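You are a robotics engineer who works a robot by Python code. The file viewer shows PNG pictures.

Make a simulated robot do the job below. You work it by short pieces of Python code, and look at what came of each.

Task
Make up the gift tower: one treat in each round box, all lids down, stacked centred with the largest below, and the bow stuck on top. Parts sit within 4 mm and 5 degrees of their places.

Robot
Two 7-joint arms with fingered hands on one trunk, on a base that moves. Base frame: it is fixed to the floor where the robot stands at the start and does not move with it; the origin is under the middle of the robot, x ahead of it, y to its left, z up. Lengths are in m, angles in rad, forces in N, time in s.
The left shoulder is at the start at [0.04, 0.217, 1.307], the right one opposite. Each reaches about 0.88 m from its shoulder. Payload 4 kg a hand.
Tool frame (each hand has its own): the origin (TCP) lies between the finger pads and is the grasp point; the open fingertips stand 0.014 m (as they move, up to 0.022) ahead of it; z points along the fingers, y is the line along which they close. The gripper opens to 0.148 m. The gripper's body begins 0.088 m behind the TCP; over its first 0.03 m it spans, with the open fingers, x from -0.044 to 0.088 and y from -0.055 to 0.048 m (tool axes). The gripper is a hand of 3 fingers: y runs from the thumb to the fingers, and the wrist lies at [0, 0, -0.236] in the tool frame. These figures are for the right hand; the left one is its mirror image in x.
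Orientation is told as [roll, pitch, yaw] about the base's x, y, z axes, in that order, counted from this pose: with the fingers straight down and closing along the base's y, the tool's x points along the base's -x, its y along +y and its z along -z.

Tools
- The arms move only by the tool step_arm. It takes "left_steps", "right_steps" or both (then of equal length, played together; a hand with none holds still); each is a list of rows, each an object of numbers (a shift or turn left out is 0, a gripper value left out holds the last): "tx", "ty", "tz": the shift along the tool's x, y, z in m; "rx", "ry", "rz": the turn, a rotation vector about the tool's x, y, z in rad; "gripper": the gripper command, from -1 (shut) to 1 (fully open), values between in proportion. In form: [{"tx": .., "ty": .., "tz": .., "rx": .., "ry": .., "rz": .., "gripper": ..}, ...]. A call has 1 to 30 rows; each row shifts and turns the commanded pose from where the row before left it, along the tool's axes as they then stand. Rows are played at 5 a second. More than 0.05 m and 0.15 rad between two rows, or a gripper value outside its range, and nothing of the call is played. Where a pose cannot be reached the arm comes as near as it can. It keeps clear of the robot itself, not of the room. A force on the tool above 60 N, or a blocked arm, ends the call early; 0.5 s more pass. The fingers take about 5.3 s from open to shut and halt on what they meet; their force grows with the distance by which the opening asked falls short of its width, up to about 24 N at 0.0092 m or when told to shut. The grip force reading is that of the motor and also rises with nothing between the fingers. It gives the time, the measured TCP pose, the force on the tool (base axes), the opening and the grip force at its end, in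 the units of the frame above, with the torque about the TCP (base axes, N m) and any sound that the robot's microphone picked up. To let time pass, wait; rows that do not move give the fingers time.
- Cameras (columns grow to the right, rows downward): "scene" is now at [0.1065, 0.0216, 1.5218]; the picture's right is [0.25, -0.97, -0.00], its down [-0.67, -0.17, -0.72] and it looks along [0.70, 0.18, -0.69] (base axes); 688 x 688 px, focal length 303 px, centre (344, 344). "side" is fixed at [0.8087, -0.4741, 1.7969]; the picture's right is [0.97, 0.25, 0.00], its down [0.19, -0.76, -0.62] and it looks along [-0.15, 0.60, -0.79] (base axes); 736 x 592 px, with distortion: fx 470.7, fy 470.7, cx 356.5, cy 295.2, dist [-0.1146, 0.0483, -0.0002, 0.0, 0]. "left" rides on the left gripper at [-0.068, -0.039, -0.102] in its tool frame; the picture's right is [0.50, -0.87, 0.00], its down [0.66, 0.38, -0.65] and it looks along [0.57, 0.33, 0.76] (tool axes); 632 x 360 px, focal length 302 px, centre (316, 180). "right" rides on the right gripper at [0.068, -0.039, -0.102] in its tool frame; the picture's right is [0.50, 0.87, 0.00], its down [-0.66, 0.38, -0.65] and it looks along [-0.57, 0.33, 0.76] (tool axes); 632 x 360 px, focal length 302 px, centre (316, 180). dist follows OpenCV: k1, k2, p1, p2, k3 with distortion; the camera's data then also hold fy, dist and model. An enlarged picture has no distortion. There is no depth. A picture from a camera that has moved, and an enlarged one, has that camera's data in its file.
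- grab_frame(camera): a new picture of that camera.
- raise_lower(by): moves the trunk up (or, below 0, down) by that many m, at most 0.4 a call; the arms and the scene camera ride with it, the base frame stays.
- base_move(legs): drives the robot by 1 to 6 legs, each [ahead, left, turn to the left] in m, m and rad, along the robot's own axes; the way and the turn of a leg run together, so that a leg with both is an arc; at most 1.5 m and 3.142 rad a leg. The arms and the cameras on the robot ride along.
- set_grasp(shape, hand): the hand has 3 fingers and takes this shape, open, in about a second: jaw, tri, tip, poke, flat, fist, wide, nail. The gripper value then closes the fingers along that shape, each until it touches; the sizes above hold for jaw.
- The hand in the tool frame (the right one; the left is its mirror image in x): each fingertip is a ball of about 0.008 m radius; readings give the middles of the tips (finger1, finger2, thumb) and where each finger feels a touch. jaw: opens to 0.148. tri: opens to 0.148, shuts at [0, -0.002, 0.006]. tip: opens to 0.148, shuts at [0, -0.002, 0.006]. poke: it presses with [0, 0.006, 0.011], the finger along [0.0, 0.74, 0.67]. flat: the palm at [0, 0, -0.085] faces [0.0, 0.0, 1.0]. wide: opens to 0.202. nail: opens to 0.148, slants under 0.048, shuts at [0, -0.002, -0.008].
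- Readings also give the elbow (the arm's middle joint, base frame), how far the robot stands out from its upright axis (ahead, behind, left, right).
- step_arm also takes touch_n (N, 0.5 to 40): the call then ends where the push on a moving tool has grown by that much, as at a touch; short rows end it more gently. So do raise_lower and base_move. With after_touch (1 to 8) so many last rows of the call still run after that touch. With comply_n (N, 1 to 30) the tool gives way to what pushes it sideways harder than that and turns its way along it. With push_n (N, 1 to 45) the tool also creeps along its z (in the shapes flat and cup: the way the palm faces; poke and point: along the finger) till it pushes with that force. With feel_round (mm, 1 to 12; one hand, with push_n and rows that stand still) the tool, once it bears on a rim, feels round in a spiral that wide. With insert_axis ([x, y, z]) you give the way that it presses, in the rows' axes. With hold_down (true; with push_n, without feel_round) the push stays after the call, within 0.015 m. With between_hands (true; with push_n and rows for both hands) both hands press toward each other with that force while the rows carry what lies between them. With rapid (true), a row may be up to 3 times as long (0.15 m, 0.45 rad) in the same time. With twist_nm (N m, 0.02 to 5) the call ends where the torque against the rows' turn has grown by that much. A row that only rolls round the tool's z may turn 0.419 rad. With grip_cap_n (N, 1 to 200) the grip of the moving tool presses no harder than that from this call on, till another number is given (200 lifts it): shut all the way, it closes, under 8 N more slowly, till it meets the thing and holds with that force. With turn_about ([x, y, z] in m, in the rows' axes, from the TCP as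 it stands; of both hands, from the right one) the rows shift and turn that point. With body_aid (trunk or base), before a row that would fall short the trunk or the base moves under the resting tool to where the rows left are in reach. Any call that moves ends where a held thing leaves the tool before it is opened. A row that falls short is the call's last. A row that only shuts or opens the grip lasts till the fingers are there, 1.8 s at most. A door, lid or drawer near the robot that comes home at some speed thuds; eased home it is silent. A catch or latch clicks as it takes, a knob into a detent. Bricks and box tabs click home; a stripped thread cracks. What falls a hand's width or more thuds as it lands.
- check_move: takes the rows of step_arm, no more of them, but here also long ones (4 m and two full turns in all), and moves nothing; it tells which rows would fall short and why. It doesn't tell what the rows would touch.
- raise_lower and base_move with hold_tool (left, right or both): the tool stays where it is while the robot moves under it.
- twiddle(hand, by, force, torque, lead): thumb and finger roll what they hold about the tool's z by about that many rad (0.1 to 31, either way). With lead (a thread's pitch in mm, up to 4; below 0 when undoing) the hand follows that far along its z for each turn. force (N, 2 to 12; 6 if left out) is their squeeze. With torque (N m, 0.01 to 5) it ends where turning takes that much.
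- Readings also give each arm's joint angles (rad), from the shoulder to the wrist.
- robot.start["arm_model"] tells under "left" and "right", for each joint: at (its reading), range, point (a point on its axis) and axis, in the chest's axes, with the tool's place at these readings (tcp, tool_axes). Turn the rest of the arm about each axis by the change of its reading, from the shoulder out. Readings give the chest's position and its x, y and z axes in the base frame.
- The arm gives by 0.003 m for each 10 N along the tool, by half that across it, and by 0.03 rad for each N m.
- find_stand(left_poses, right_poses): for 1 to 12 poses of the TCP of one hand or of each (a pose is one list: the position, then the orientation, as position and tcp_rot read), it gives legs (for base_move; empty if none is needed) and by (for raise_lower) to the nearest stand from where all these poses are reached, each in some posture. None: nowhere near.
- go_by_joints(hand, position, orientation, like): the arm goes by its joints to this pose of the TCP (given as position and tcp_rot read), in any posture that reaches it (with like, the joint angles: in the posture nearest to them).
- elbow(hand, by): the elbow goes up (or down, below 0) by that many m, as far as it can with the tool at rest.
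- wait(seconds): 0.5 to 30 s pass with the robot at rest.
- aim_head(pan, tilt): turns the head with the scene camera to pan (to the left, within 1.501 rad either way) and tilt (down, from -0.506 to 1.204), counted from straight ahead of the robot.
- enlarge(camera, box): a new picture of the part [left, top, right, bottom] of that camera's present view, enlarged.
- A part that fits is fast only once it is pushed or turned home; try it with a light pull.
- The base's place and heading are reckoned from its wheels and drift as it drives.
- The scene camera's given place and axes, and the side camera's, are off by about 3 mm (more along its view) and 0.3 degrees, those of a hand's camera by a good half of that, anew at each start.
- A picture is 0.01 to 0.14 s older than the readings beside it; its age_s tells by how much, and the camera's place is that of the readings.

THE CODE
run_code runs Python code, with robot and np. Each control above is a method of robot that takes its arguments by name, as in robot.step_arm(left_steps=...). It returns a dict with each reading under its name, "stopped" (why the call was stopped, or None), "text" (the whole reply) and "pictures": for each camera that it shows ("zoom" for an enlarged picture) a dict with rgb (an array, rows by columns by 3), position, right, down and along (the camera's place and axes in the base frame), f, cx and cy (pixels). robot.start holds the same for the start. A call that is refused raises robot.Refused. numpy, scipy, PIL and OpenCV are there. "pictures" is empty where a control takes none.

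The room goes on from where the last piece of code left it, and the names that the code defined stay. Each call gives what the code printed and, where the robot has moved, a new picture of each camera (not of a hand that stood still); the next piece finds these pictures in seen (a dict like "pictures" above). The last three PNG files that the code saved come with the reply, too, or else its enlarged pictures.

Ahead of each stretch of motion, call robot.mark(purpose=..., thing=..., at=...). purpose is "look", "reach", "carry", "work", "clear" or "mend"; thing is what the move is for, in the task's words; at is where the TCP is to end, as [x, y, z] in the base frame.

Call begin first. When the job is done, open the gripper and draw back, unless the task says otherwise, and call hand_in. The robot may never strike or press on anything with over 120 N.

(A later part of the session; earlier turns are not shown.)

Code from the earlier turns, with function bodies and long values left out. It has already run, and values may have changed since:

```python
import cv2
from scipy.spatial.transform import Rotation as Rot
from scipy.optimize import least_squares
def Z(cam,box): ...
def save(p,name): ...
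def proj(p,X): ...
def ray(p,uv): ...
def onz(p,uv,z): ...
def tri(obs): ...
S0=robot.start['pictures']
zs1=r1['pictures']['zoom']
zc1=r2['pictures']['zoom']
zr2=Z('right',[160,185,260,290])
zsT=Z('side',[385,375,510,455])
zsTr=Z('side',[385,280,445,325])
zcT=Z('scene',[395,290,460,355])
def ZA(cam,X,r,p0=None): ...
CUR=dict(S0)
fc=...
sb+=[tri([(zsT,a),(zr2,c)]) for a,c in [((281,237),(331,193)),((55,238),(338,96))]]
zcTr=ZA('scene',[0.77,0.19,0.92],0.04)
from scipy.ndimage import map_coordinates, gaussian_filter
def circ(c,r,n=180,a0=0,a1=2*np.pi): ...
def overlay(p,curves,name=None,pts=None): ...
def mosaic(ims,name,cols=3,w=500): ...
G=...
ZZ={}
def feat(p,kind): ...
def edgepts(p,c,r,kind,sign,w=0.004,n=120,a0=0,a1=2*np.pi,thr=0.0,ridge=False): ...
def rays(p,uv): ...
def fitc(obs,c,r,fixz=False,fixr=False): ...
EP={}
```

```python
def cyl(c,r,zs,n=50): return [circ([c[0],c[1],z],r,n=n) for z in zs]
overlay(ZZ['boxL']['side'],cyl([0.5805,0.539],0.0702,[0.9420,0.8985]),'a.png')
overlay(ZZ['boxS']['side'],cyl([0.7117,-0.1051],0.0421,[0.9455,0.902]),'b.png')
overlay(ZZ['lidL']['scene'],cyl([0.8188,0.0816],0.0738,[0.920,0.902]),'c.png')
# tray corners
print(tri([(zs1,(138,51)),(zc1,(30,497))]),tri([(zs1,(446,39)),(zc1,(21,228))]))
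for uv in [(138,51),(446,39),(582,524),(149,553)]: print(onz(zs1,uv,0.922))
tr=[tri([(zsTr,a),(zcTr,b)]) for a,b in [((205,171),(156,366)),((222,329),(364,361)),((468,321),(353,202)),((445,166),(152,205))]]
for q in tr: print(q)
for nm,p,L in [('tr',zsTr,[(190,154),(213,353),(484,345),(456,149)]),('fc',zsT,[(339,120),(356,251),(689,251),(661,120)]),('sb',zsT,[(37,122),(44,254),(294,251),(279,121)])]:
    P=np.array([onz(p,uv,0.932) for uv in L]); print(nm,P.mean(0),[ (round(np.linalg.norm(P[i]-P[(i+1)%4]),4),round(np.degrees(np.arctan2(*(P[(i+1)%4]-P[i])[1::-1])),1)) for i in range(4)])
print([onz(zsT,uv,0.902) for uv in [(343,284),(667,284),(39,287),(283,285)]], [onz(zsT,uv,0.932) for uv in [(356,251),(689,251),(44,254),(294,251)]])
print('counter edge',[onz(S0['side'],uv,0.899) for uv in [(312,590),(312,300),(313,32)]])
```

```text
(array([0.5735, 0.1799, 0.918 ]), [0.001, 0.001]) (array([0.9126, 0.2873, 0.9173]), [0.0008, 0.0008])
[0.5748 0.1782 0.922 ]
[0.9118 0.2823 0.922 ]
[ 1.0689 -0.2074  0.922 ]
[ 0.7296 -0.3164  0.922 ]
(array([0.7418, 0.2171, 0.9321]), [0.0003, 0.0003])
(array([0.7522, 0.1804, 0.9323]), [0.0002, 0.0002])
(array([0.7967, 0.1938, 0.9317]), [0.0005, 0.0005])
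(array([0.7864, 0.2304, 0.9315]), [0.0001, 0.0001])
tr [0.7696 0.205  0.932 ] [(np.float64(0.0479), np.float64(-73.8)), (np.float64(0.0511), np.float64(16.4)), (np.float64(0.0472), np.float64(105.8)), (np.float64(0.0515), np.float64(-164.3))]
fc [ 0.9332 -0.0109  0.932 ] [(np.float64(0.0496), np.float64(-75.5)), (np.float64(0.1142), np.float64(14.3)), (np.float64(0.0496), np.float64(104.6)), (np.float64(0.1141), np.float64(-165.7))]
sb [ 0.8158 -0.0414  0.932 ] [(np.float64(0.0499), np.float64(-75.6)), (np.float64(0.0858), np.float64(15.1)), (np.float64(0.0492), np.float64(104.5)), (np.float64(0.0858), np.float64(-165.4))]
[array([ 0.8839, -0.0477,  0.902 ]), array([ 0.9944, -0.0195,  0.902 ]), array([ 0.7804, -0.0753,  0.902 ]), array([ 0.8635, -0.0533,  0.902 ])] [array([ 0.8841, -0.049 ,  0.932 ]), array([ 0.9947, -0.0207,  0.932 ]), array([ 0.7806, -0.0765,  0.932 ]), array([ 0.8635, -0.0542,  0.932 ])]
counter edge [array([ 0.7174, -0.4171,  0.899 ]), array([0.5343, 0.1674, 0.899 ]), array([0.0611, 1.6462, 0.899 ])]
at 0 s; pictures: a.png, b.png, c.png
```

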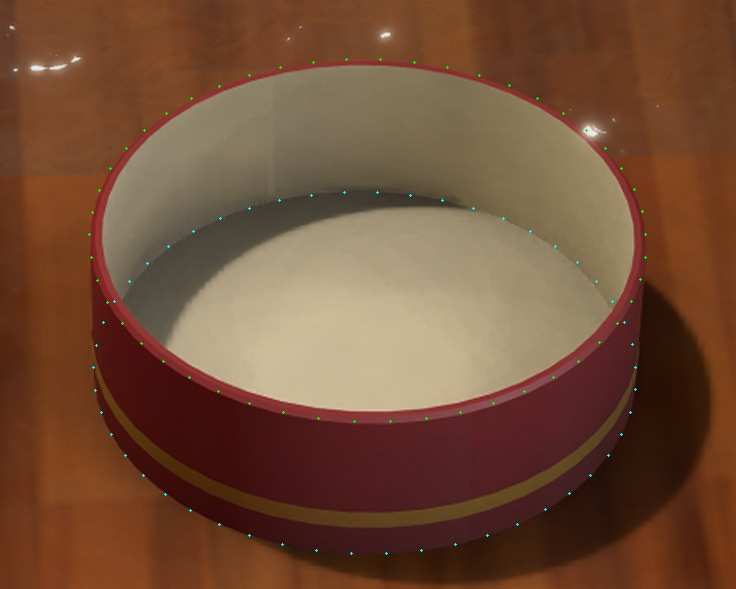

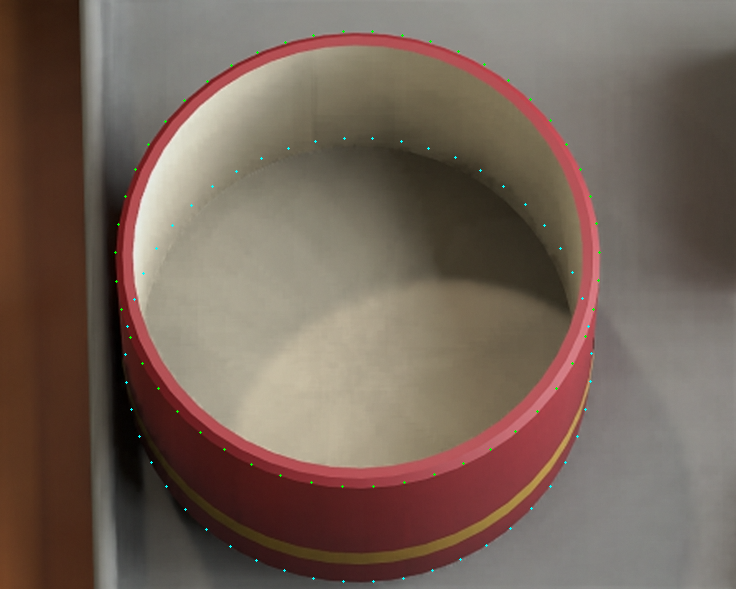

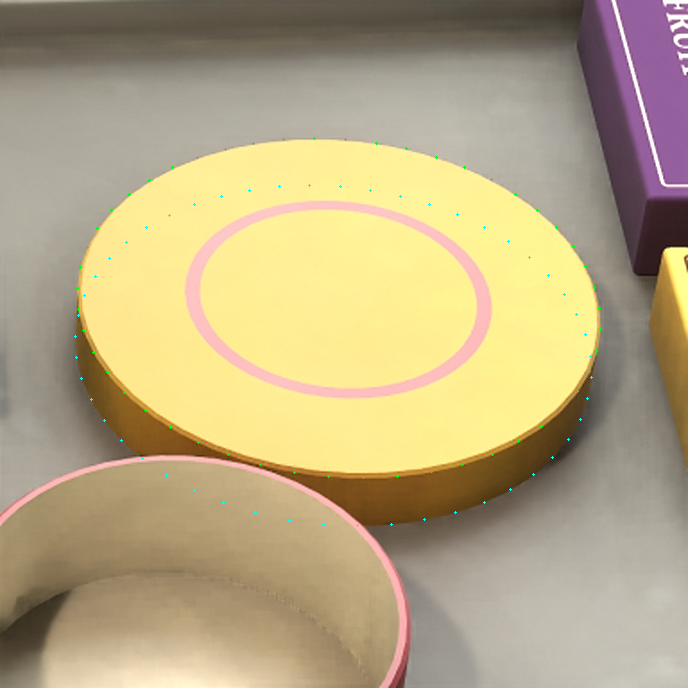

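```python
AM=robot.start['arm_model']
def fk(hand,q):
    m=AM[hand]; R=np.eye(3); t=np.zeros(3); pts=[]
    for i in range(7):
        P=np.array(m['point'][i]); a=np.array(m['axis'][i]); a=a/np.linalg.norm(a)
        pts.append(R@P+t)
        Ri=Rot.from_rotvec(a*(q[i]-m['at'][i])).as_matrix()
        t=R@(P-Ri@P)+t; R=R@Ri
    return R@np.array(m['tcp'])+t, R@np.array(m['tool_axes']).T, np.array(pts)
for e in [0.035,0.2,0.4,0.6,0.8,1.0]:
    q=list(AM['right']['at']); q[3]=e; P=fk('right',q)[2]; print(e,np.linalg.norm(P[5]-P[1]))
poses=[[0.58,0.538,0.93,0,0,0],[0.58,0.538,1.10,0,0,0],[0.933,-0.011,0.92,0,0,0],[0.928,-0.128,0.917,0,0,0],[0.755,-0.222,0.917,0,0,0]]
for kw in [dict(right_poses=poses),dict(left_poses=poses),dict(left_poses=poses[:3],right_poses=poses[3:])]:
    print(robot.find_stand(**kw)['text'])
Z('side',[140,220,280,360]); Z('side',[0,150,300,520]); Z('scene',[180,270,320,410])
```

```text
0.035 0.6439179752281085
0.2 0.6458168094409357
0.4 0.6423368523273402
0.6 0.632558237415591
0.8 0.6165843294006351
1.0 0.5945847770247071
legs: [[0.225, 0.15, 0.0], [0.0, 0.0, 1.047]]
by: -0.1
legs: [[0.3, -0.075, 0.0], [0.0, 0.0, -0.524]]
by: -0.1
legs: None
by: None
at 0 s; pictures: scene, side, 034_zoom.png, 035_zoom.png, 036_zoom.png
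```

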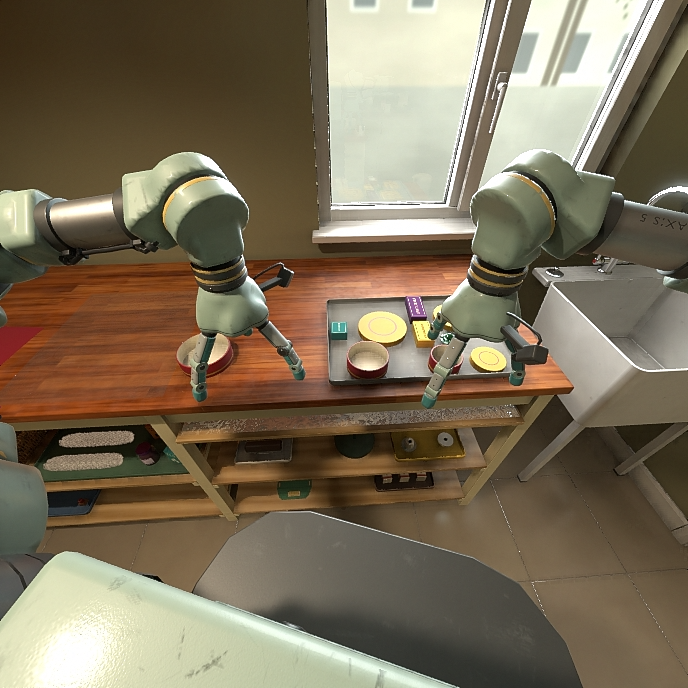

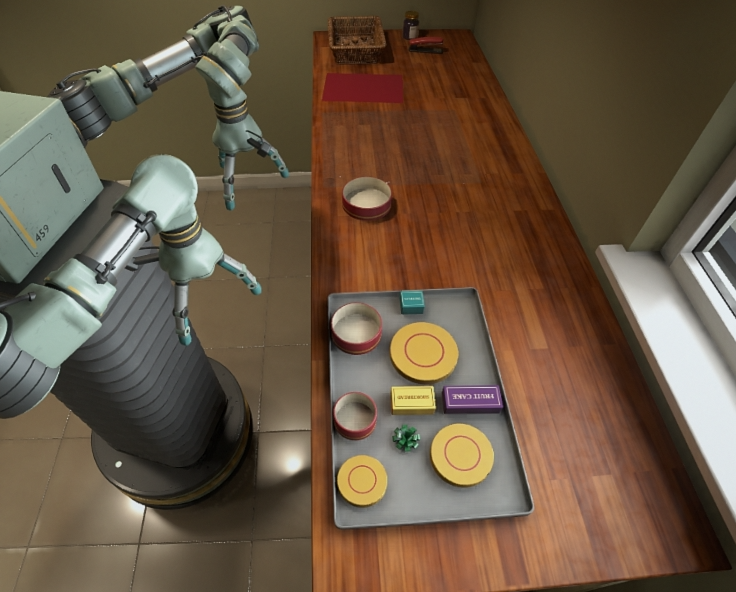

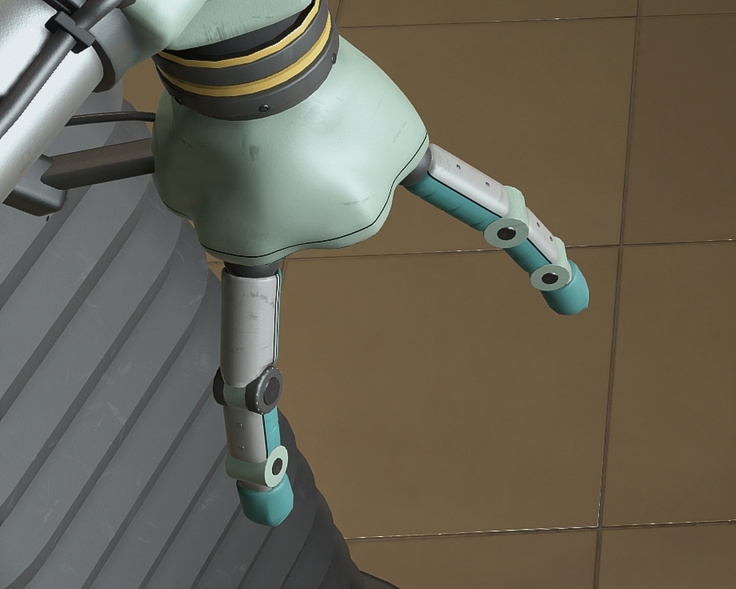

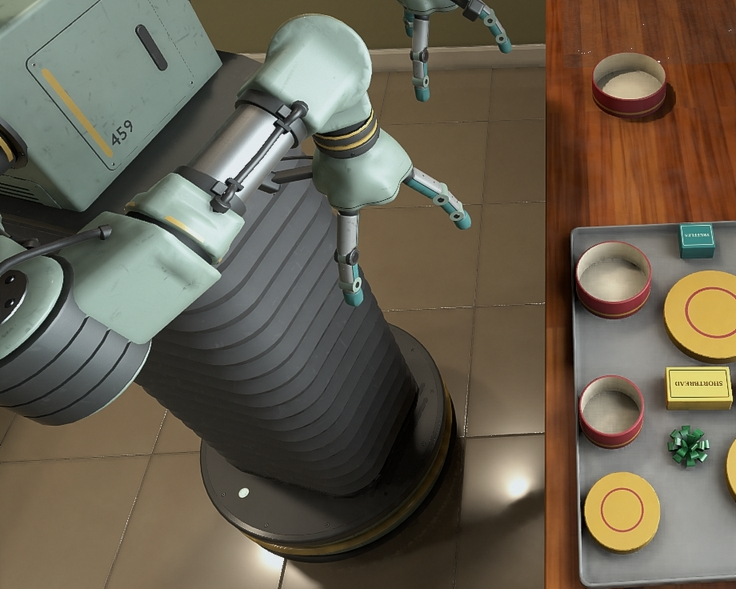

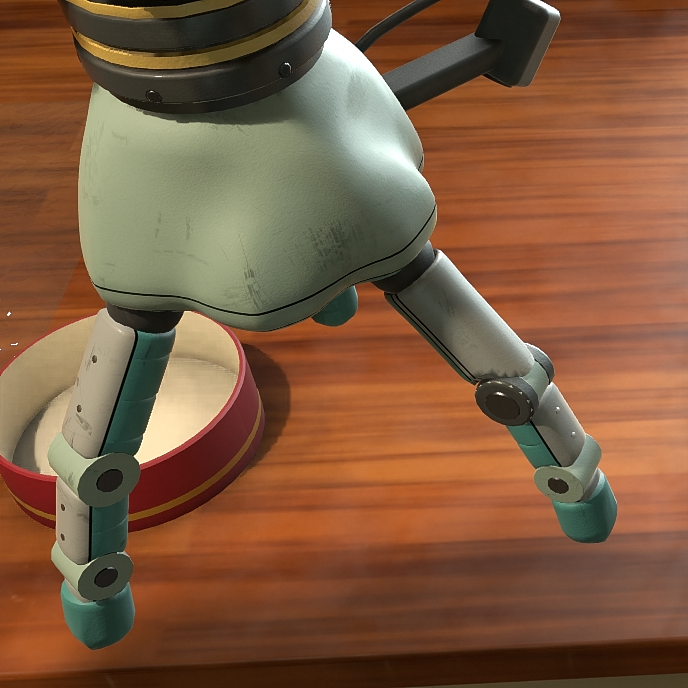

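```python
R0=np.diag([-1.,1,-1])
def Rof(rpy): return Rot.from_euler('xyz',rpy).as_matrix()@R0
def rpyof(R): return Rot.from_matrix(R@R0.T).as_euler('xyz')
st=robot.start
Rr=Rof(st['right_tcp_rot']); pr=np.array(st['right_position'])
n=np.array([0.5,-0.866,0])
for uv,off in [((541,62),0.0085),((566,141),0.0095)]:
    o,d=ray(S0['right'],uv); o=Rr.T@(o-pr); d=Rr.T@d
    X=o+d*(off-o@n)/(d@n); print('joint r,z',X@[0.866,0.5,0],X[2])
for z in [1.0,1.05,1.1]:
    print(z,[onz(S0['scene'],uv,z)[:2] for uv in [(195,590),(230,535),(270,513),(310,512),(440,545),(520,585),(560,640)]],[onz(S0['side'],uv,z)[:2] for uv in [(105,180),(125,185)]])
for z in [0.2,0.25,0.3]:
    print(z,[onz(S0['side'],uv,z)[:2] for uv in [(92,440),(165,497),(246,420),(230,465)]])
print([onz(S0['scene'],uv,0.899) for uv in [(0,421),(300,404),(574,391)]])
Z('scene',[0,380,600,540])
```

```text
joint r,z 0.07904855494456145 -0.015908359738758593
joint r,z 0.0673054206572849 -0.0483951046863346
1.0 [array([0.1205, 0.2323]), array([0.1904, 0.2194]), array([0.2331, 0.1738]), array([0.2499, 0.1134]), array([ 0.2547, -0.0862]), array([ 0.2338, -0.1927]), array([ 0.1885, -0.2319])] [array([-0.1256,  0.3531]), array([-0.0555,  0.3462])]
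1.05 [array([0.1192, 0.2121]), array([0.1824, 0.2005]), array([0.221 , 0.1593]), array([0.2362, 0.1046]), array([ 0.2405, -0.0759]), array([ 0.2216, -0.1722]), array([ 0.1807, -0.2076])] [array([-0.067 ,  0.3012]), array([-0.0013,  0.2947])]
1.1 [array([0.1178, 0.1919]), array([0.1743, 0.1815]), array([0.2088, 0.1447]), array([0.2224, 0.0958]), array([ 0.2263, -0.0655]), array([ 0.2094, -0.1516]), array([ 0.1728, -0.1833])] [array([-0.0084,  0.2493]), array([0.0529, 0.2432])]
0.2 [array([-0.2585, -0.1369]), array([ 0.0939, -0.2422]), array([0.2539, 0.0855]), array([ 0.2623, -0.0829])]
0.25 [array([-0.2251, -0.1474]), array([ 0.1163, -0.2495]), array([0.2713, 0.068 ]), array([ 0.2794, -0.0951])]
0.3 [array([-0.1917, -0.158 ]), array([ 0.1387, -0.2567]), array([0.2887, 0.0505]), array([ 0.2965, -0.1074])]
[array([0.2845, 0.8992, 0.899 ]), array([0.5025, 0.2338, 0.899 ]), array([ 0.7118, -0.4303,  0.899 ])]
at 0 s; pictures: 038_zoom.png
```

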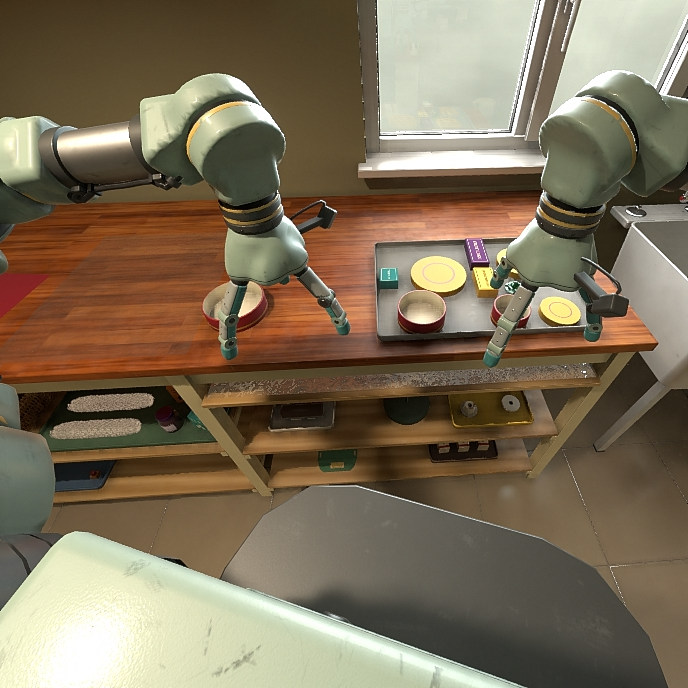

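```python
def Rz(a): return Rot.from_euler('z',a).as_matrix()
def ik(q,P,R,hand='right'):
    q=np.array(q,float)
    for it in range(30):
        p,Rr,_=fk(hand,q); e=np.r_[P-p,0.3*Rot.from_matrix(R@Rr.T).as_rotvec()]
        if np.linalg.norm(e)<2e-4: break
        J=np.zeros((6,7))
        for i in range(7):
            d=q.copy(); d[i]+=1e-5; p2,R2,_=fk(hand,d); J[:,i]=np.r_[p2-p,0.3*Rot.from_matrix(R2@Rr.T).as_rotvec()]/1e-5
        q=q+J.T@np.linalg.solve(J@J.T+1e-5*np.eye(6),e)
    return q,np.linalg.norm(e)
def sim(base,h,seq):
    ch=np.array([*base,0])+Rz(h)@[0.0055,0.002,1.307]
    q=np.array(AM['right']['at']); p,_,_=fk('right',q); y0=0
    for nm,P,yaw in seq:
        P=Rz(h).T@(np.array(P)-ch); y=np.radians(yaw)-h
        for s in np.linspace(0,1,10)[1:]:
            q,e=ik(q,p+(P-p)*s,Rof([0,0,y0+(y-y0)*s]))
        p=P;y0=y; print(nm,q.round(2),round(e,4),(Rz(h)@fk('right',q)[2][3]+ch).round(2))
seq=[('FC',[0.93,0,0.93],14),('L',[0.58,0.54,0.93],60),('SB',[0.813,-0.03,0.93],14),('M',[0.66,0.1,0.96],14),('TR',[0.77,0.2,0.93],16),('S',[0.71,-0.1,0.96],16),('lidM',[0.928,-0.128,0.917],30),('lidS',[0.755,-0.22,0.917],20),('M',[0.66,0.1,0.917],40),('Mup',[0.66,0.1,1.05],40),('top',[0.58,0.54,1.12],70)]
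sim([0.195,0.14],np.radians(46),seq)
```

```text
FC [ 1.27  1.3  -1.67  1.18 -1.89  1.4   1.59] 0.0 [ 0.71 -0.14  1.27]
L [ 1.37  0.09 -1.72  1.13 -2.15  1.6   1.92] 0.0001 [0.63 0.27 1.23]
SB [ 1.26  1.59 -1.75  1.76 -2.03  1.29  1.97] 0.0001 [ 0.66 -0.22  1.3 ]
M [ 1.28  1.4  -1.72  2.35 -2.37  1.56  2.67] 0.0 [ 0.69 -0.16  1.28]
TR [ 1.31  1.09 -1.69  1.79 -2.2   1.5   2.39] 0.0 [ 0.73 -0.06  1.26]
S [ 1.23  1.92 -1.78  2.14 -2.12  1.26  2.  ] 0.0 [ 0.57 -0.29  1.33]
lidM [ 1.22  1.45 -1.78  1.03 -1.66  1.27  1.02] 0.0 [ 0.68 -0.18  1.28]
lidS [ 1.15  1.93 -1.92  1.71 -1.76  0.96  1.49] 0.0 [ 0.56 -0.3   1.34]
M [ 1.16  1.35 -1.73  2.28 -2.44  1.44  2.28] 0.0 [ 0.7  -0.15  1.26]
Mup [ 1.47  1.45 -1.56  2.42 -2.23  1.85  2.06] 0.0 [ 0.69 -0.18  1.3 ]
top [ 1.67  0.13 -1.6   1.24 -2.1   1.95  1.62] 0.0 [0.64 0.27 1.35]
at 0 s; pictures: none, as the robot has not moved
```

```python
th=np.radians(44)-0.005; D=Rz(-0.005)[:2,:2]@np.array([0.197,0.1416])
M=np.array([[np.sin(th),-(1-np.cos(th))],[1-np.cos(th),np.sin(th)]])/th
a,l=np.linalg.solve(M,D); print(a,l,th)
robot.mark(purpose='reach',thing='fruit cake treat (stand at the counter)',at=[0.57,0.40,1.178])
r=robot.base_move(legs=[[float(a),float(l),float(th)]]); print(r['text'])
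r=robot.aim_head(pan=-0.38,tilt=0.86); print(r['stopped']); last=r
```

```text
0.24166114446041584 0.05830618452168396 0.762944870877505
t: 3.0
left_position: [0.2954, 0.5837, 1.1722]
left_tcp_rot: [-0.001, 0.003, 0.784]
left_wrist_force: [0.0, 0.3, -0.8]
left_torque: [0.01, 0.01, 0.02]
left_gripper_width: 0.1478
left_gripper_force: 0.2
left_shape: jaw
left_fingertips: [[-0.0709, 0.0411, 0.0063], [0.0714, 0.0415, 0.0058], [-0.0003, -0.0811, 0.0064]]
left_joint angles: [1.826, 0.958, -1.511, 2.204, -2.007, 2.094, -1.016]
left_elbow: [0.0378, 0.679, 1.3696]
right_position: [0.5661, 0.4042, 1.1778]
right_tcp_rot: [-0.001, 0.004, 0.784]
right_wrist_force: [0.1, -0.2, 0.6]
right_torque: [0.0, 0.01, 0.04]
right_gripper_width: 0.1481
right_gripper_force: 0.1
right_shape: jaw
right_fingertips: [[0.0711, 0.0416, 0.0059], [-0.0707, 0.0411, 0.0063], [-0.0005, -0.0823, 0.006]]
right_joint angles: [1.773, 0.433, -1.487, 1.852, -2.047, 2.07, 2.311]
right_elbow: [0.7076, 0.1614, 1.379]
trunk travel left (down, up): [-0.477, 0.029]
robot x, y, heading: [0.2014, 0.1438, 0.788]
stands out: [0.53, 0.276, 0.565, 0.4]
chest position: [0.2025, 0.1439, 1.3059]
chest axes: [[0.7083, 0.7059, -0.0052], [-0.7059, 0.7083, -0.0015], [0.0026, 0.0047, 1.0]]
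head pan, tilt: [0.248, 0.761]
None
at 4 s; pictures: scene, right, left, side
```

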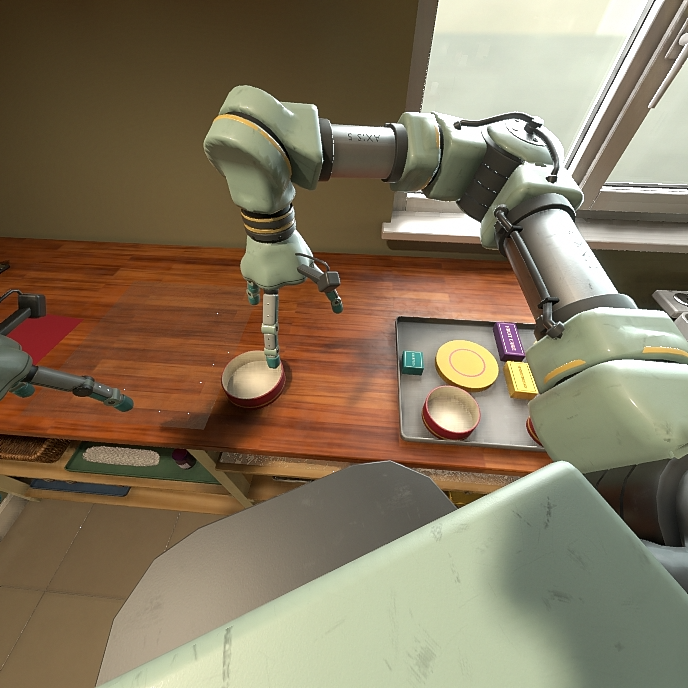

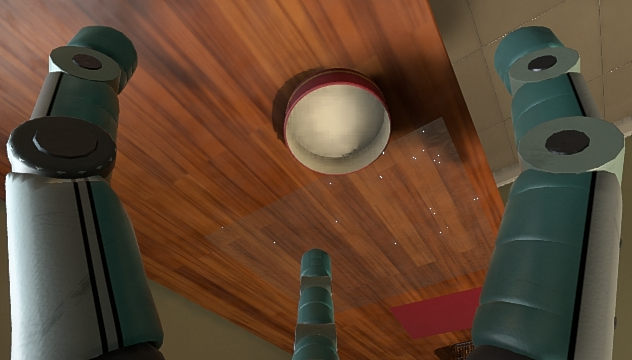

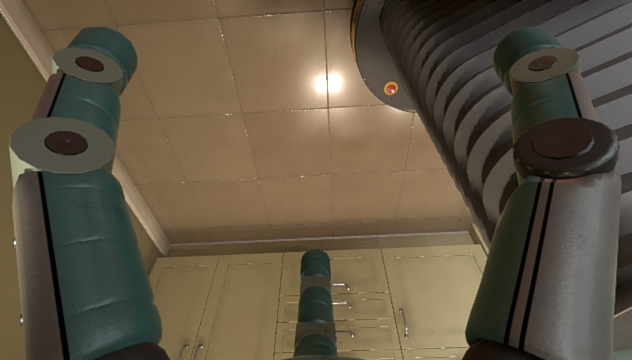

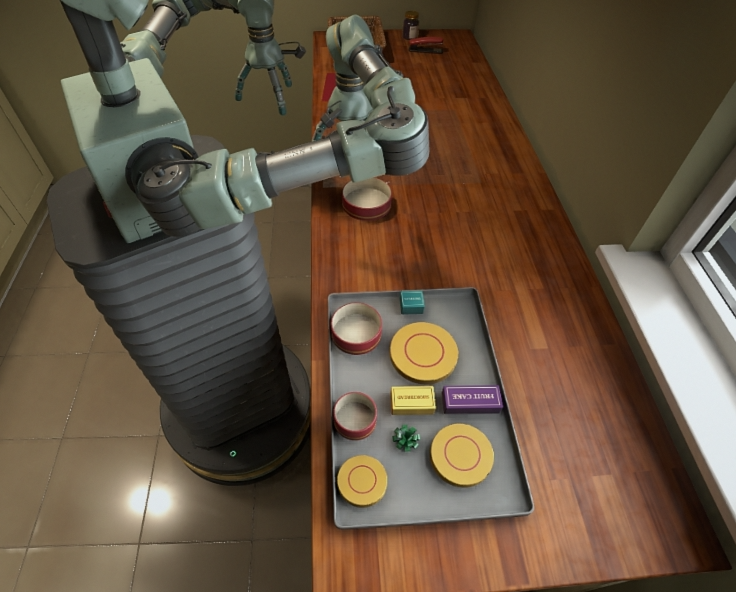

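```python
CUR.update(seen)
print({k:(v['position'],v['along']) for k,v in seen.items()})
W={'boxL':([0.5805,0.539,0.943],0.067),'boxM':([0.6622,0.0986,0.946],0.053),'boxS':([0.7117,-0.1051,0.946],0.039),
'lidL':([0.8189,0.0817,0.921],0.0412),'lidM':([0.9278,-0.1276,0.921],0.033),'lidS':([0.7551,-0.2218,0.921],0.0248)}
LOG=[]
def meas(k,cam,c=None,r=None,w0=0.012,show=None,a0=0,a1=2*np.pi,p=None,quiet=False):
    c=np.array(W[k][0] if c is None else c,float); r=r or W[k][1]
    p=p or ZA(cam,c,r*1.25+w0)
    for w in [w0,0.005,0.004]:
        if k.startswith('box'): uv=edgepts(p,c,r,'ring',1,w=w,thr=0.05,a0=a0,a1=a1)
        else: uv=edgepts(p,c,r,'ring',1,w=max(w,0.005),thr=0.05,ridge=True,a0=a0,a1=a1)
        if len(uv)<8: print(k,cam,'few points'); return p,uv,None
        q,e,n=fitc([(p,uv)],c,r,fixz=True,fixr=(w==w0)); c=q[:3]
    q2,e2,_=fitc([(p,uv)],c,r,fixr=True)
    if not quiet: print(k,cam,'fixz',q,round(e*1000,2),n,'| fixr',q2[:3],round(e2*1000,2))
    if show: overlay(p,[circ(q[:3],q[3],60)],show,uv)
    LOG.append((k,cam,p,uv))
    return p,uv,q
o1=meas('boxL','scene',show='a.png');o2=meas('boxL','right',show='b.png');meas('boxL','side')
print(fitc([o1[:2],o2[:2]],*W['boxL']))
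for k in ['boxM','lidL']:
    meas(k,'scene');meas(k,'side')
zc=ZA('scene',[0.88,-0.02,0.93],0.11);save(zc,'c.png')
```

```text
{'scene': (array([0.2876, 0.1893, 1.5139]), array([ 0.5987,  0.2537, -0.7597])), 'right': (array([0.5451, 0.3289, 1.2799]), array([ 0.1682,  0.6302, -0.758 ])), 'left': (array([0.3707, 0.6025, 1.2751]), array([-0.6319, -0.1701, -0.7561])), 'side': (array([ 0.8088, -0.4742,  1.7969]), array([-0.1527,  0.5979, -0.7869]))}
boxL scene fixz [0.5741 0.5383 0.943  0.0668] 0.05 107 | fixr [0.5751 0.5395 0.9411] 0.05
boxL right fixz [0.5722 0.5408 0.943  0.0676] 0.06 120 | fixr [0.5719 0.5391 0.9458] 0.06
boxL side fixz [0.5807 0.5381 0.943  0.0671] 0.09 101 | fixr [0.5811 0.5363 0.9445] 0.09
(array([0.5715, 0.5352, 0.9482, 0.0662]), 0.0005349630465744937, 227)
boxM scene fixz [0.6621 0.1011 0.946  0.0537] 0.21 120 | fixr [0.657  0.1023 0.9537] 0.21
boxM side fixz [0.6624 0.0982 0.946  0.0532] 0.06 120 | fixr [0.663  0.0959 0.9494] 0.06
lidL scene fixz [0.8193 0.0871 0.921  0.0411] 0.05 120 | fixr [0.8201 0.087  0.9201] 0.05
lidL side fixz [0.819  0.0814 0.921  0.0414] 0.03 120 | fixr [0.819  0.0792 0.9245] 0.03
at 4 s; pictures: a.png, b.png, c.png
```

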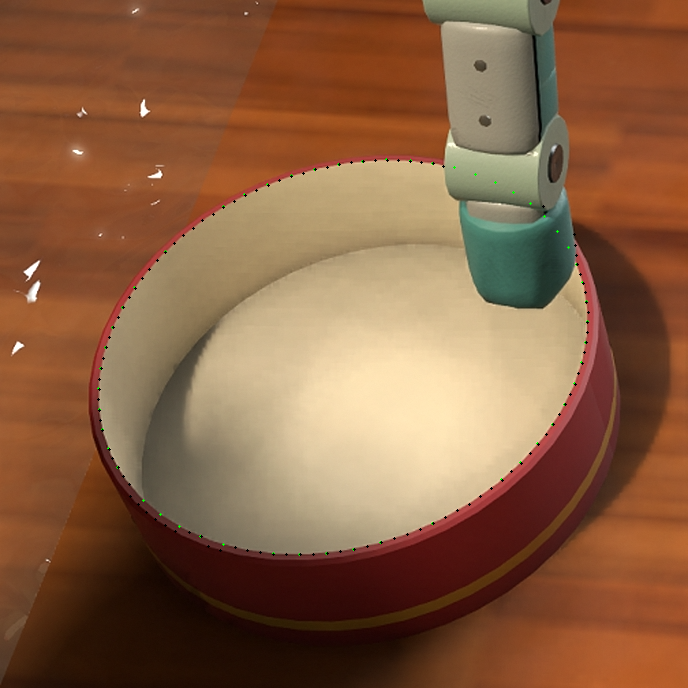

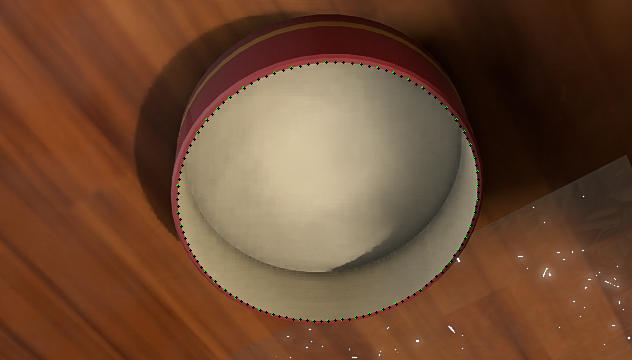

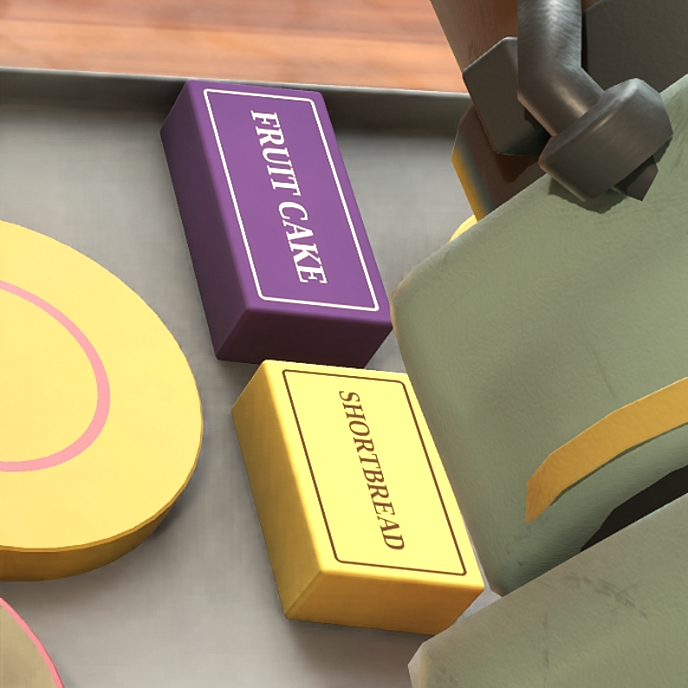

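```python
def side2cur(X):
    X=np.array(X,float); return Rz(0.0165)@(X-[0.819,0.0814,0])+[0.8193,0.0871,0]
WS={k:(np.array(c),r) for k,(c,r) in W.items()}
W={k:(side2cur(c),r) for k,(c,r) in WS.items()}
print(W)
P=np.array([onz(zc,uv,0.9325) for uv in [(202,88),(311,99),(379,311),(259,298)]]); print(P.mean(0),np.degrees(np.arctan2(*(P[0]+P[1]-P[2]-P[3])[1::-1])),side2cur([0.9332,-0.0104,0.9325]))
def pose(): return np.array(last['right_position'],float),Rof(last['right_tcp_rot'])
def gof(r,full=0.148): return float(np.clip(2*(2*(r-0.008))/full-1,-1,1))
def rows_from(poses,p,R,grips=None):
    rows=[]
    for i,(P,Q) in enumerate(poses):
        t=R.T@(P-p); w=Rot.from_matrix(R.T@Q).as_rotvec()
        row=dict(zip(['tx','ty','tz','rx','ry','rz'],[float(x) for x in np.r_[t,w]]))
        if grips is not None and grips[i] is not None: row['gripper']=float(grips[i])
        rows.append(row); p,R=P,Q
    return rows
def plan(wps,Rend=None,step=0.045,blend=0.05,rot=(0,1),ease=True):
    p,R=pose(); Rend=R if Rend is None else Rend
    pts=[p]+[np.array(w,float) for w in wps]; path=[p]
    for i in range(1,len(pts)-1):
        a,b,c=pts[i-1],pts[i],pts[i+1]
        la,lc=np.linalg.norm(a-b),np.linalg.norm(c-b)
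        A=b+(a-b)/la*min(blend,la*0.5); C=b+(c-b)/lc*min(blend,lc*0.5)
        path+=[(1-t)**2*A+2*t*(1-t)*b+t*t*C for t in np.linspace(0,1,15)]
    path=np.array(path+[pts[-1]]); s=np.r_[0,np.cumsum(np.linalg.norm(np.diff(path,axis=0),axis=1))]; L=s[-1]
    w=Rot.from_matrix(R.T@Rend).as_rotvec()
    for n in range(1,31):
        v=np.array([min(1,0.4*(i+1),0.4*(n-i)) if ease else 1 for i in range(n)]); u=np.cumsum(v)/v.sum()
        f=np.clip((u-rot[0])/(rot[1]-rot[0]),0,1)
        if np.diff(np.r_[0,u]).max()*L<=step and np.diff(np.r_[0,f]).max()*np.linalg.norm(w)<=0.14: break
    return [(np.array([np.interp(ui*L,s,path[:,j]) for j in range(3)]),R@Rot.from_rotvec(w*fi).as_matrix()) for ui,fi in zip(u,f)]
def rep(r):
    skip=('left_','stands','trunk travel','robot x','chest axes','head pan','right_shape')
    print(' | '.join(l.replace('right_','') for l in r['text'].split('\n') if not l.startswith(skip)),'| STOP:',r['stopped'])
def step(rows,**kw):
    global last
    last=robot.step_arm(right_steps=rows,**kw); rep(last)
    CUR.update({k:v for k,v in last['pictures'].items()})
    return last
def go(wps,Rend=None,g=None,gfrom=0,step_=0.045,blend=0.05,rot=(0,1),ease=True,check=True,**kw):
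    ps=plan(wps,Rend,step_,blend,rot,ease); p,R=pose()
    rows=rows_from(ps,p,R,[g if i>=gfrom else None for i in range(len(ps))])
    if check:
        c=robot.check_move(right_steps=rows); print('CHECK',len(rows),c['text'][:300])
        if check=='only': return
    r=step(rows,**kw); print('   err mm',(np.array(r['right_position'])-wps[-1])*1000)
    return r
def Y(deg): return Rof([0,0,np.radians(deg)])
FC=np.array([0.935,-0.002,0.9325]); Rf=Y(15.3)
T=FC+Rf[:,1]*0.0115; T[2]=0.985
go([[0.90,0.045,1.03],T],Rf,g=gof(0.055),check='only')
```

```text
{'boxL': (array([0.5733, 0.5407, 0.943 ]), 0.067), 'boxM': (array([0.6622, 0.1017, 0.946 ]), 0.053), 'boxS': (array([ 0.7151, -0.1011,  0.946 ]), 0.039), 'lidL': (array([0.8192, 0.0874, 0.921 ]), 0.0412), 'lidM': (array([ 0.9315, -0.1201,  0.921 ]), 0.033), 'lidS': (array([ 0.7604, -0.2171,  0.921 ]), 0.0248)}
[ 0.9336 -0.0015  0.9325] 15.404415074541145 [ 0.935  -0.0028  0.9325]
CHECK 15 every row is in reach
right fingertips at the last pose, as now bent (base frame): [[0.853, 0.029, 0.979], [0.99, 0.066, 0.98], [0.954, -0.071, 0.979]]
at 4 s; pictures: scene, side
```

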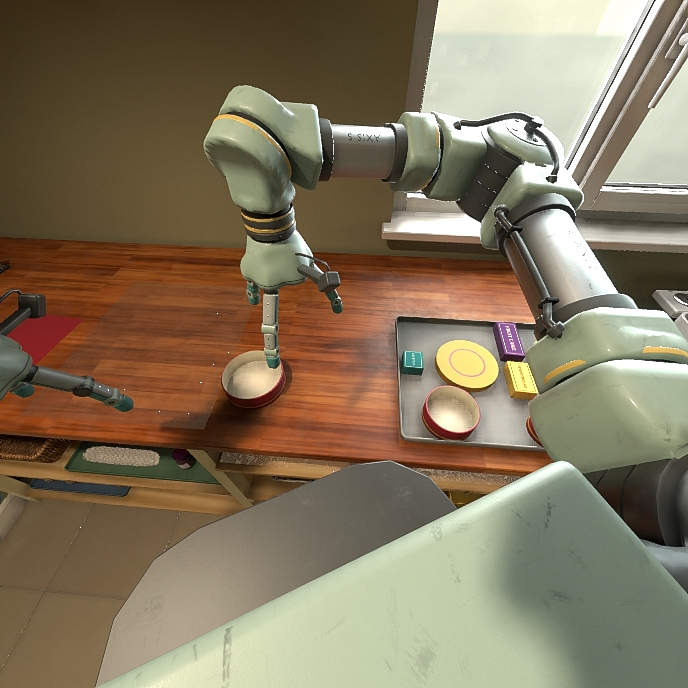

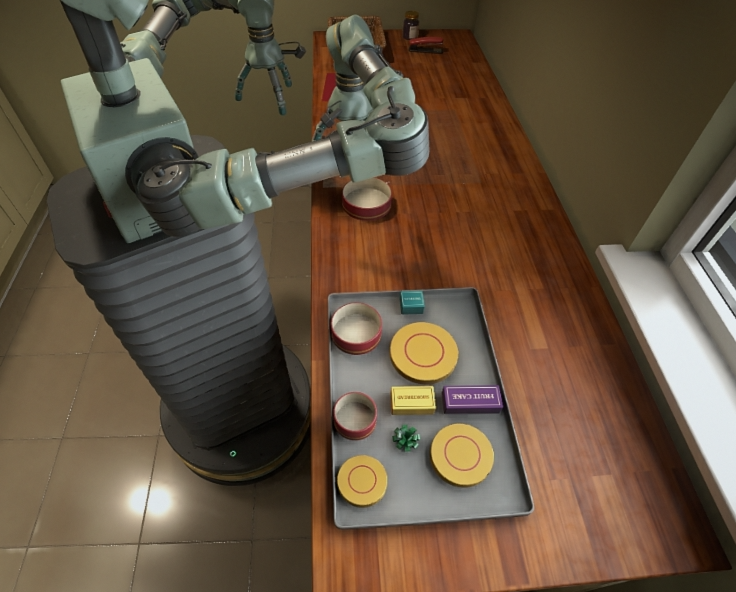

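```python
robot.mark(purpose='reach',thing='fruit cake treat',at=[float(T[0]),float(T[1]),0.93])
go([[T[0],T[1],1.04],T],Rf,g=gof(0.055),check=False)
```

```text
t: 8.8 | position: [0.9318, 0.007, 0.9844] | tcp_rot: [-0.001, -0.001, 0.263] | wrist_force: [0.4, 0.0, 0.4] | torque: [0.02, -0.01, 0.02] | gripper_width: 0.0946 | gripper_force: 0.0 | fingertips: [[0.0468, 0.027, 0.0062], [-0.0472, 0.0275, 0.0064], [0.0005, -0.0551, 0.0065]] | joint angles: [1.456, 1.333, -1.709, 1.281, -1.991, 1.573, 1.569] | elbow: [0.705, -0.1534, 1.2897] | right joints allow a turn about the tool's z of: [1.396, -4.538] | chest position: [0.203, 0.1408, 1.307] | STOP: None
   err mm [-0.1655 -2.0924 -0.6   ]
at 9 s; pictures: scene, right, side
```

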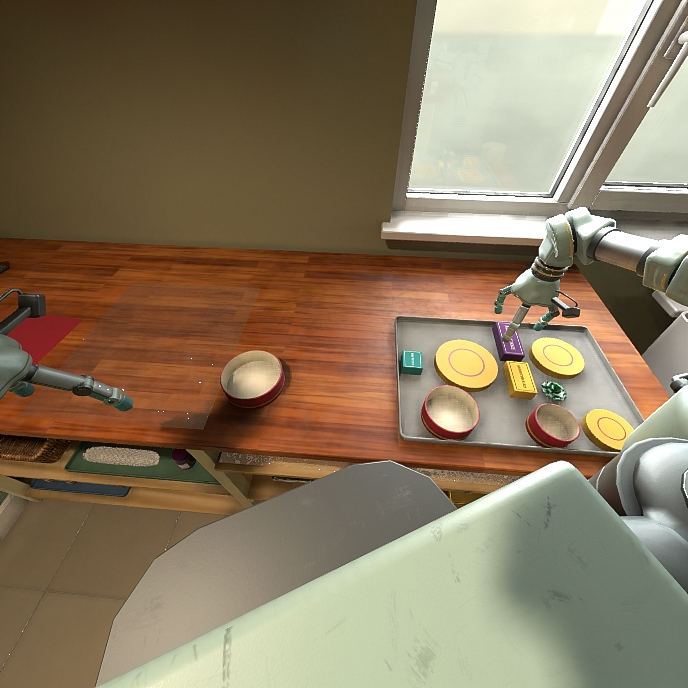

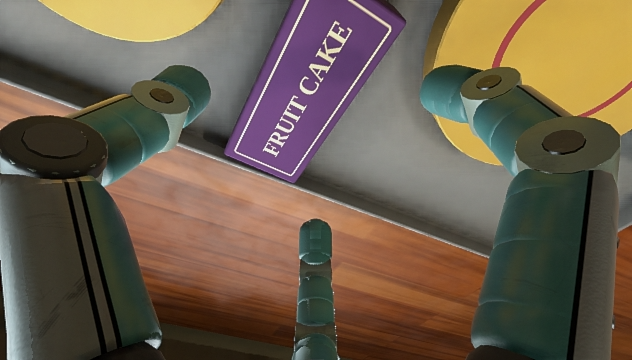

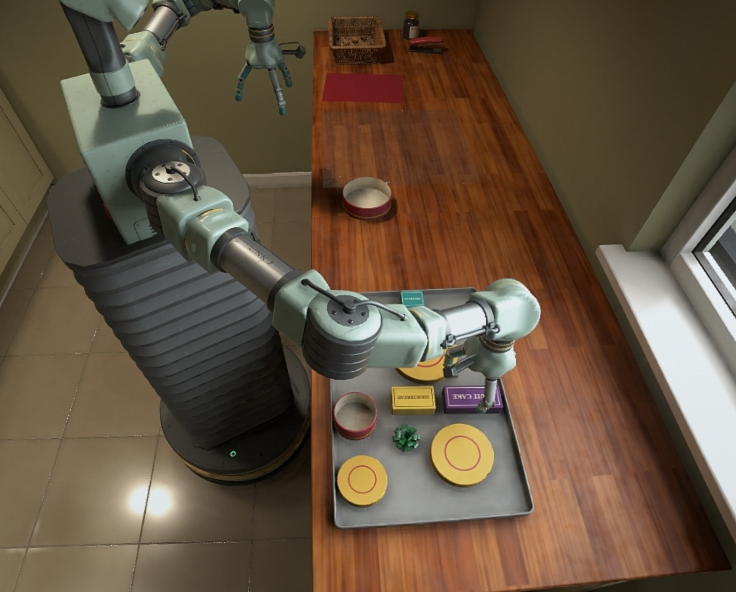

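```python
CUR.update(seen)
def jointrz(p,uv,off):
    pr,Rr=pose(); n=np.array([0.5,-0.866,0])
    o,d=ray(p,uv); o=Rr.T@(o-pr); d=Rr.T@d
    X=o+d*(off-o@n)/(d@n); return np.array([X@[0.866,0.5,0],X[2]])
print(jointrz(seen['right'],(488,82),0.0085),jointrz(seen['right'],(563,141),0.0095))
SC={}
for k in W: SC[k]=meas(k,'scene',w0=0.007)[2]
hFC=seen['right']
meas('lidL','right',p=hFC,w0=0.007)
def rectpts(q,n=25,m=0.8):
    x,y,z,a,L,Wd=q; t=np.linspace(-m,m,n); out=[];nr=[]
    ex=np.array([np.cos(a),np.sin(a),0]);ey=np.array([-np.sin(a),np.cos(a),0]);c=np.array([x,y,z])
    for i,(nn,tt,hn,ht) in enumerate([(ex,ey,L/2,Wd/2),(-ex,ey,L/2,Wd/2),(ey,ex,Wd/2,L/2),(-ey,ex,Wd/2,L/2)]):
        for ti in t: out.append((c+nn*hn+tt*ht*ti,nn,i))
    return out
def fitrect(p,q,sign=1,ws=(0.004,0.002,0.002),show=None,fixz=True):
    q=np.array(q,float); F=gaussian_filter(feat(p,'lum'),0.7);H,Wd=F.shape
    for w in ws:
        U=[];I=[]
        for X,nn,i in rectpts(q):
            s=np.linspace(-w,w,61); uv=proj(p,X+s[:,None]*nn)
            if uv.min()<1 or uv[:,0].max()>Wd-2 or uv[:,1].max()>H-2: continue
            v=sign*map_coordinates(F,[uv[:,1]-.5,uv[:,0]-.5],order=1); d=max(2,int(0.001/(2*w/60)))
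            g=np.minimum(v[d:-d]-v[:-2*d],v[d:-d]-v[2*d:]); j=np.argmax(g)
            if g[j]>0.08: U.append(uv[j+d]);I.append(i)
        U=np.array(U);I=np.array(I);D=rays(p,U);o=p['position']
        free=[0,1,3,4,5] if fixz else [0,1,2,3]
        def res(v):
            qq=q.copy();qq[free]=v
            X=(o+D*((qq[2]-o[2])/D[:,2])[:,None]-qq[:3])@Rz(qq[3])
            return np.r_[np.choose(I,[X[:,0]-qq[4]/2,-X[:,0]-qq[4]/2,X[:,1]-qq[5]/2,-X[:,1]-qq[5]/2]),0.01*(qq[4:]-q[4:])]
        s=least_squares(res,q[free],loss='cauchy',f_scale=0.0003); q[free]=s.x
    if show: overlay(p,[np.array([a[0] for a in rectpts(q,8)])],show,U)
    print('rect',q[:3],round(np.degrees(q[3]),2),q[4:],np.bincount(I),round(np.median(abs(s.fun))*1000,3))
    return q
qf=fitrect(zc,[0.9336,-0.0015,0.9325,np.radians(15.4),0.103,0.039])
qf2=fitrect(hFC,qf,show='a.png')
fitrect(hFC,np.r_[qf2[:4],qf[4:]],fixz=False)
save(ZA('scene',[0.93,0,0.98],0.1),'b.png')
```

```text
[ 0.0657 -0.0105] [ 0.0671 -0.0461]
boxL scene fixz [0.5741 0.5383 0.943  0.0668] 0.05 120 | fixr [0.575  0.5395 0.9411] 0.05
boxM scene fixz [0.663  0.1009 0.946  0.053 ] 0.1 120 | fixr [0.6632 0.1008 0.9456] 0.1
boxS scene fixz [ 0.7156 -0.1009  0.946   0.0389] 0.05 120 | fixr [ 0.7169 -0.1018  0.9443] 0.05
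lidL scene fixz [0.8193 0.0871 0.921  0.0411] 0.04 120 | fixr [0.8201 0.0869 0.9202] 0.04
lidM scene fixz [ 0.9312 -0.1194  0.921   0.0329] 0.04 120 | fixr [ 0.9331 -0.1204  0.9192] 0.04
lidS scene fixz [ 0.761  -0.2163  0.921   0.0247] 0.03 120 | fixr [ 0.7626 -0.2177  0.9189] 0.03
lidL right fixz [0.8174 0.0887 0.921  0.0421] 0.03 27 | fixr [0.8186 0.0856 0.9246] 0.03
rect [ 0.9334 -0.0018  0.9325] 15.32 [0.1022 0.039 ] [25 25 25 25] 0.038
rect [ 0.935  -0.0026  0.9325] 15.24 [0.1045 0.0398] [25 12 25 24] 0.023
rect [ 0.9338 -0.0036  0.9358] 15.24 [0.1022 0.039 ] [25 12 25 24] 0.03
at 9 s; pictures: a.png, b.png
```

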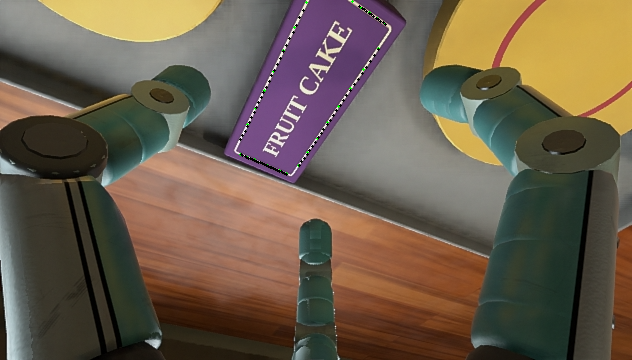

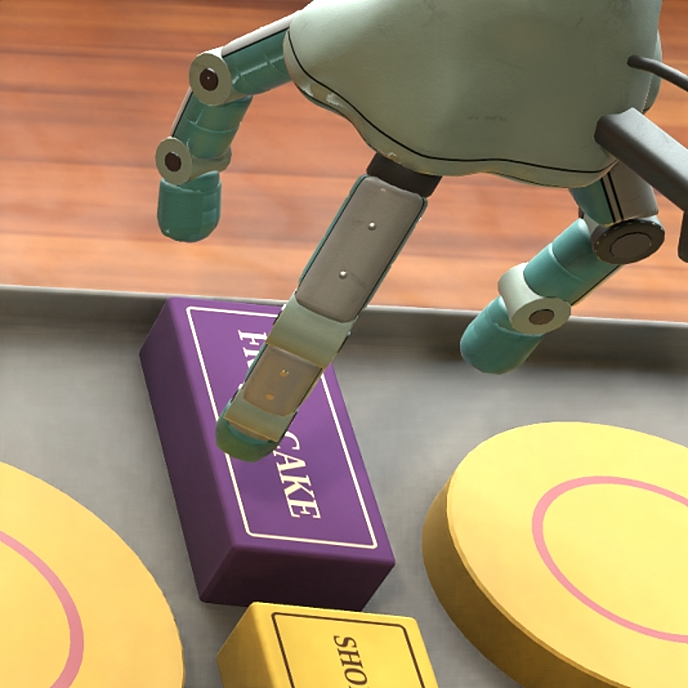

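```python
def tipsW():
    p,R=pose(); return np.array(last['right_fingertips'])@R.T+p
def ball(p,X,r=0.008,n=30):
    d=X-p['position']; d/=np.linalg.norm(d); a=np.cross(d,[0,0,1.]); a/=np.linalg.norm(a); b=np.cross(d,a)
    t=np.linspace(0,2*np.pi,n,endpoint=False); return np.vstack([X,X+r*(np.cos(t)[:,None]*a+np.sin(t)[:,None]*b)])
ims=[]
for cam in ['right','scene','side']:
    for X in tipsW():
        p=ZA(cam,X,0.028); ims.append(overlay(p,[ball(p,X)]))
mosaic(ims,'a.png')
```

```text
at 9 s; pictures: a.png
```

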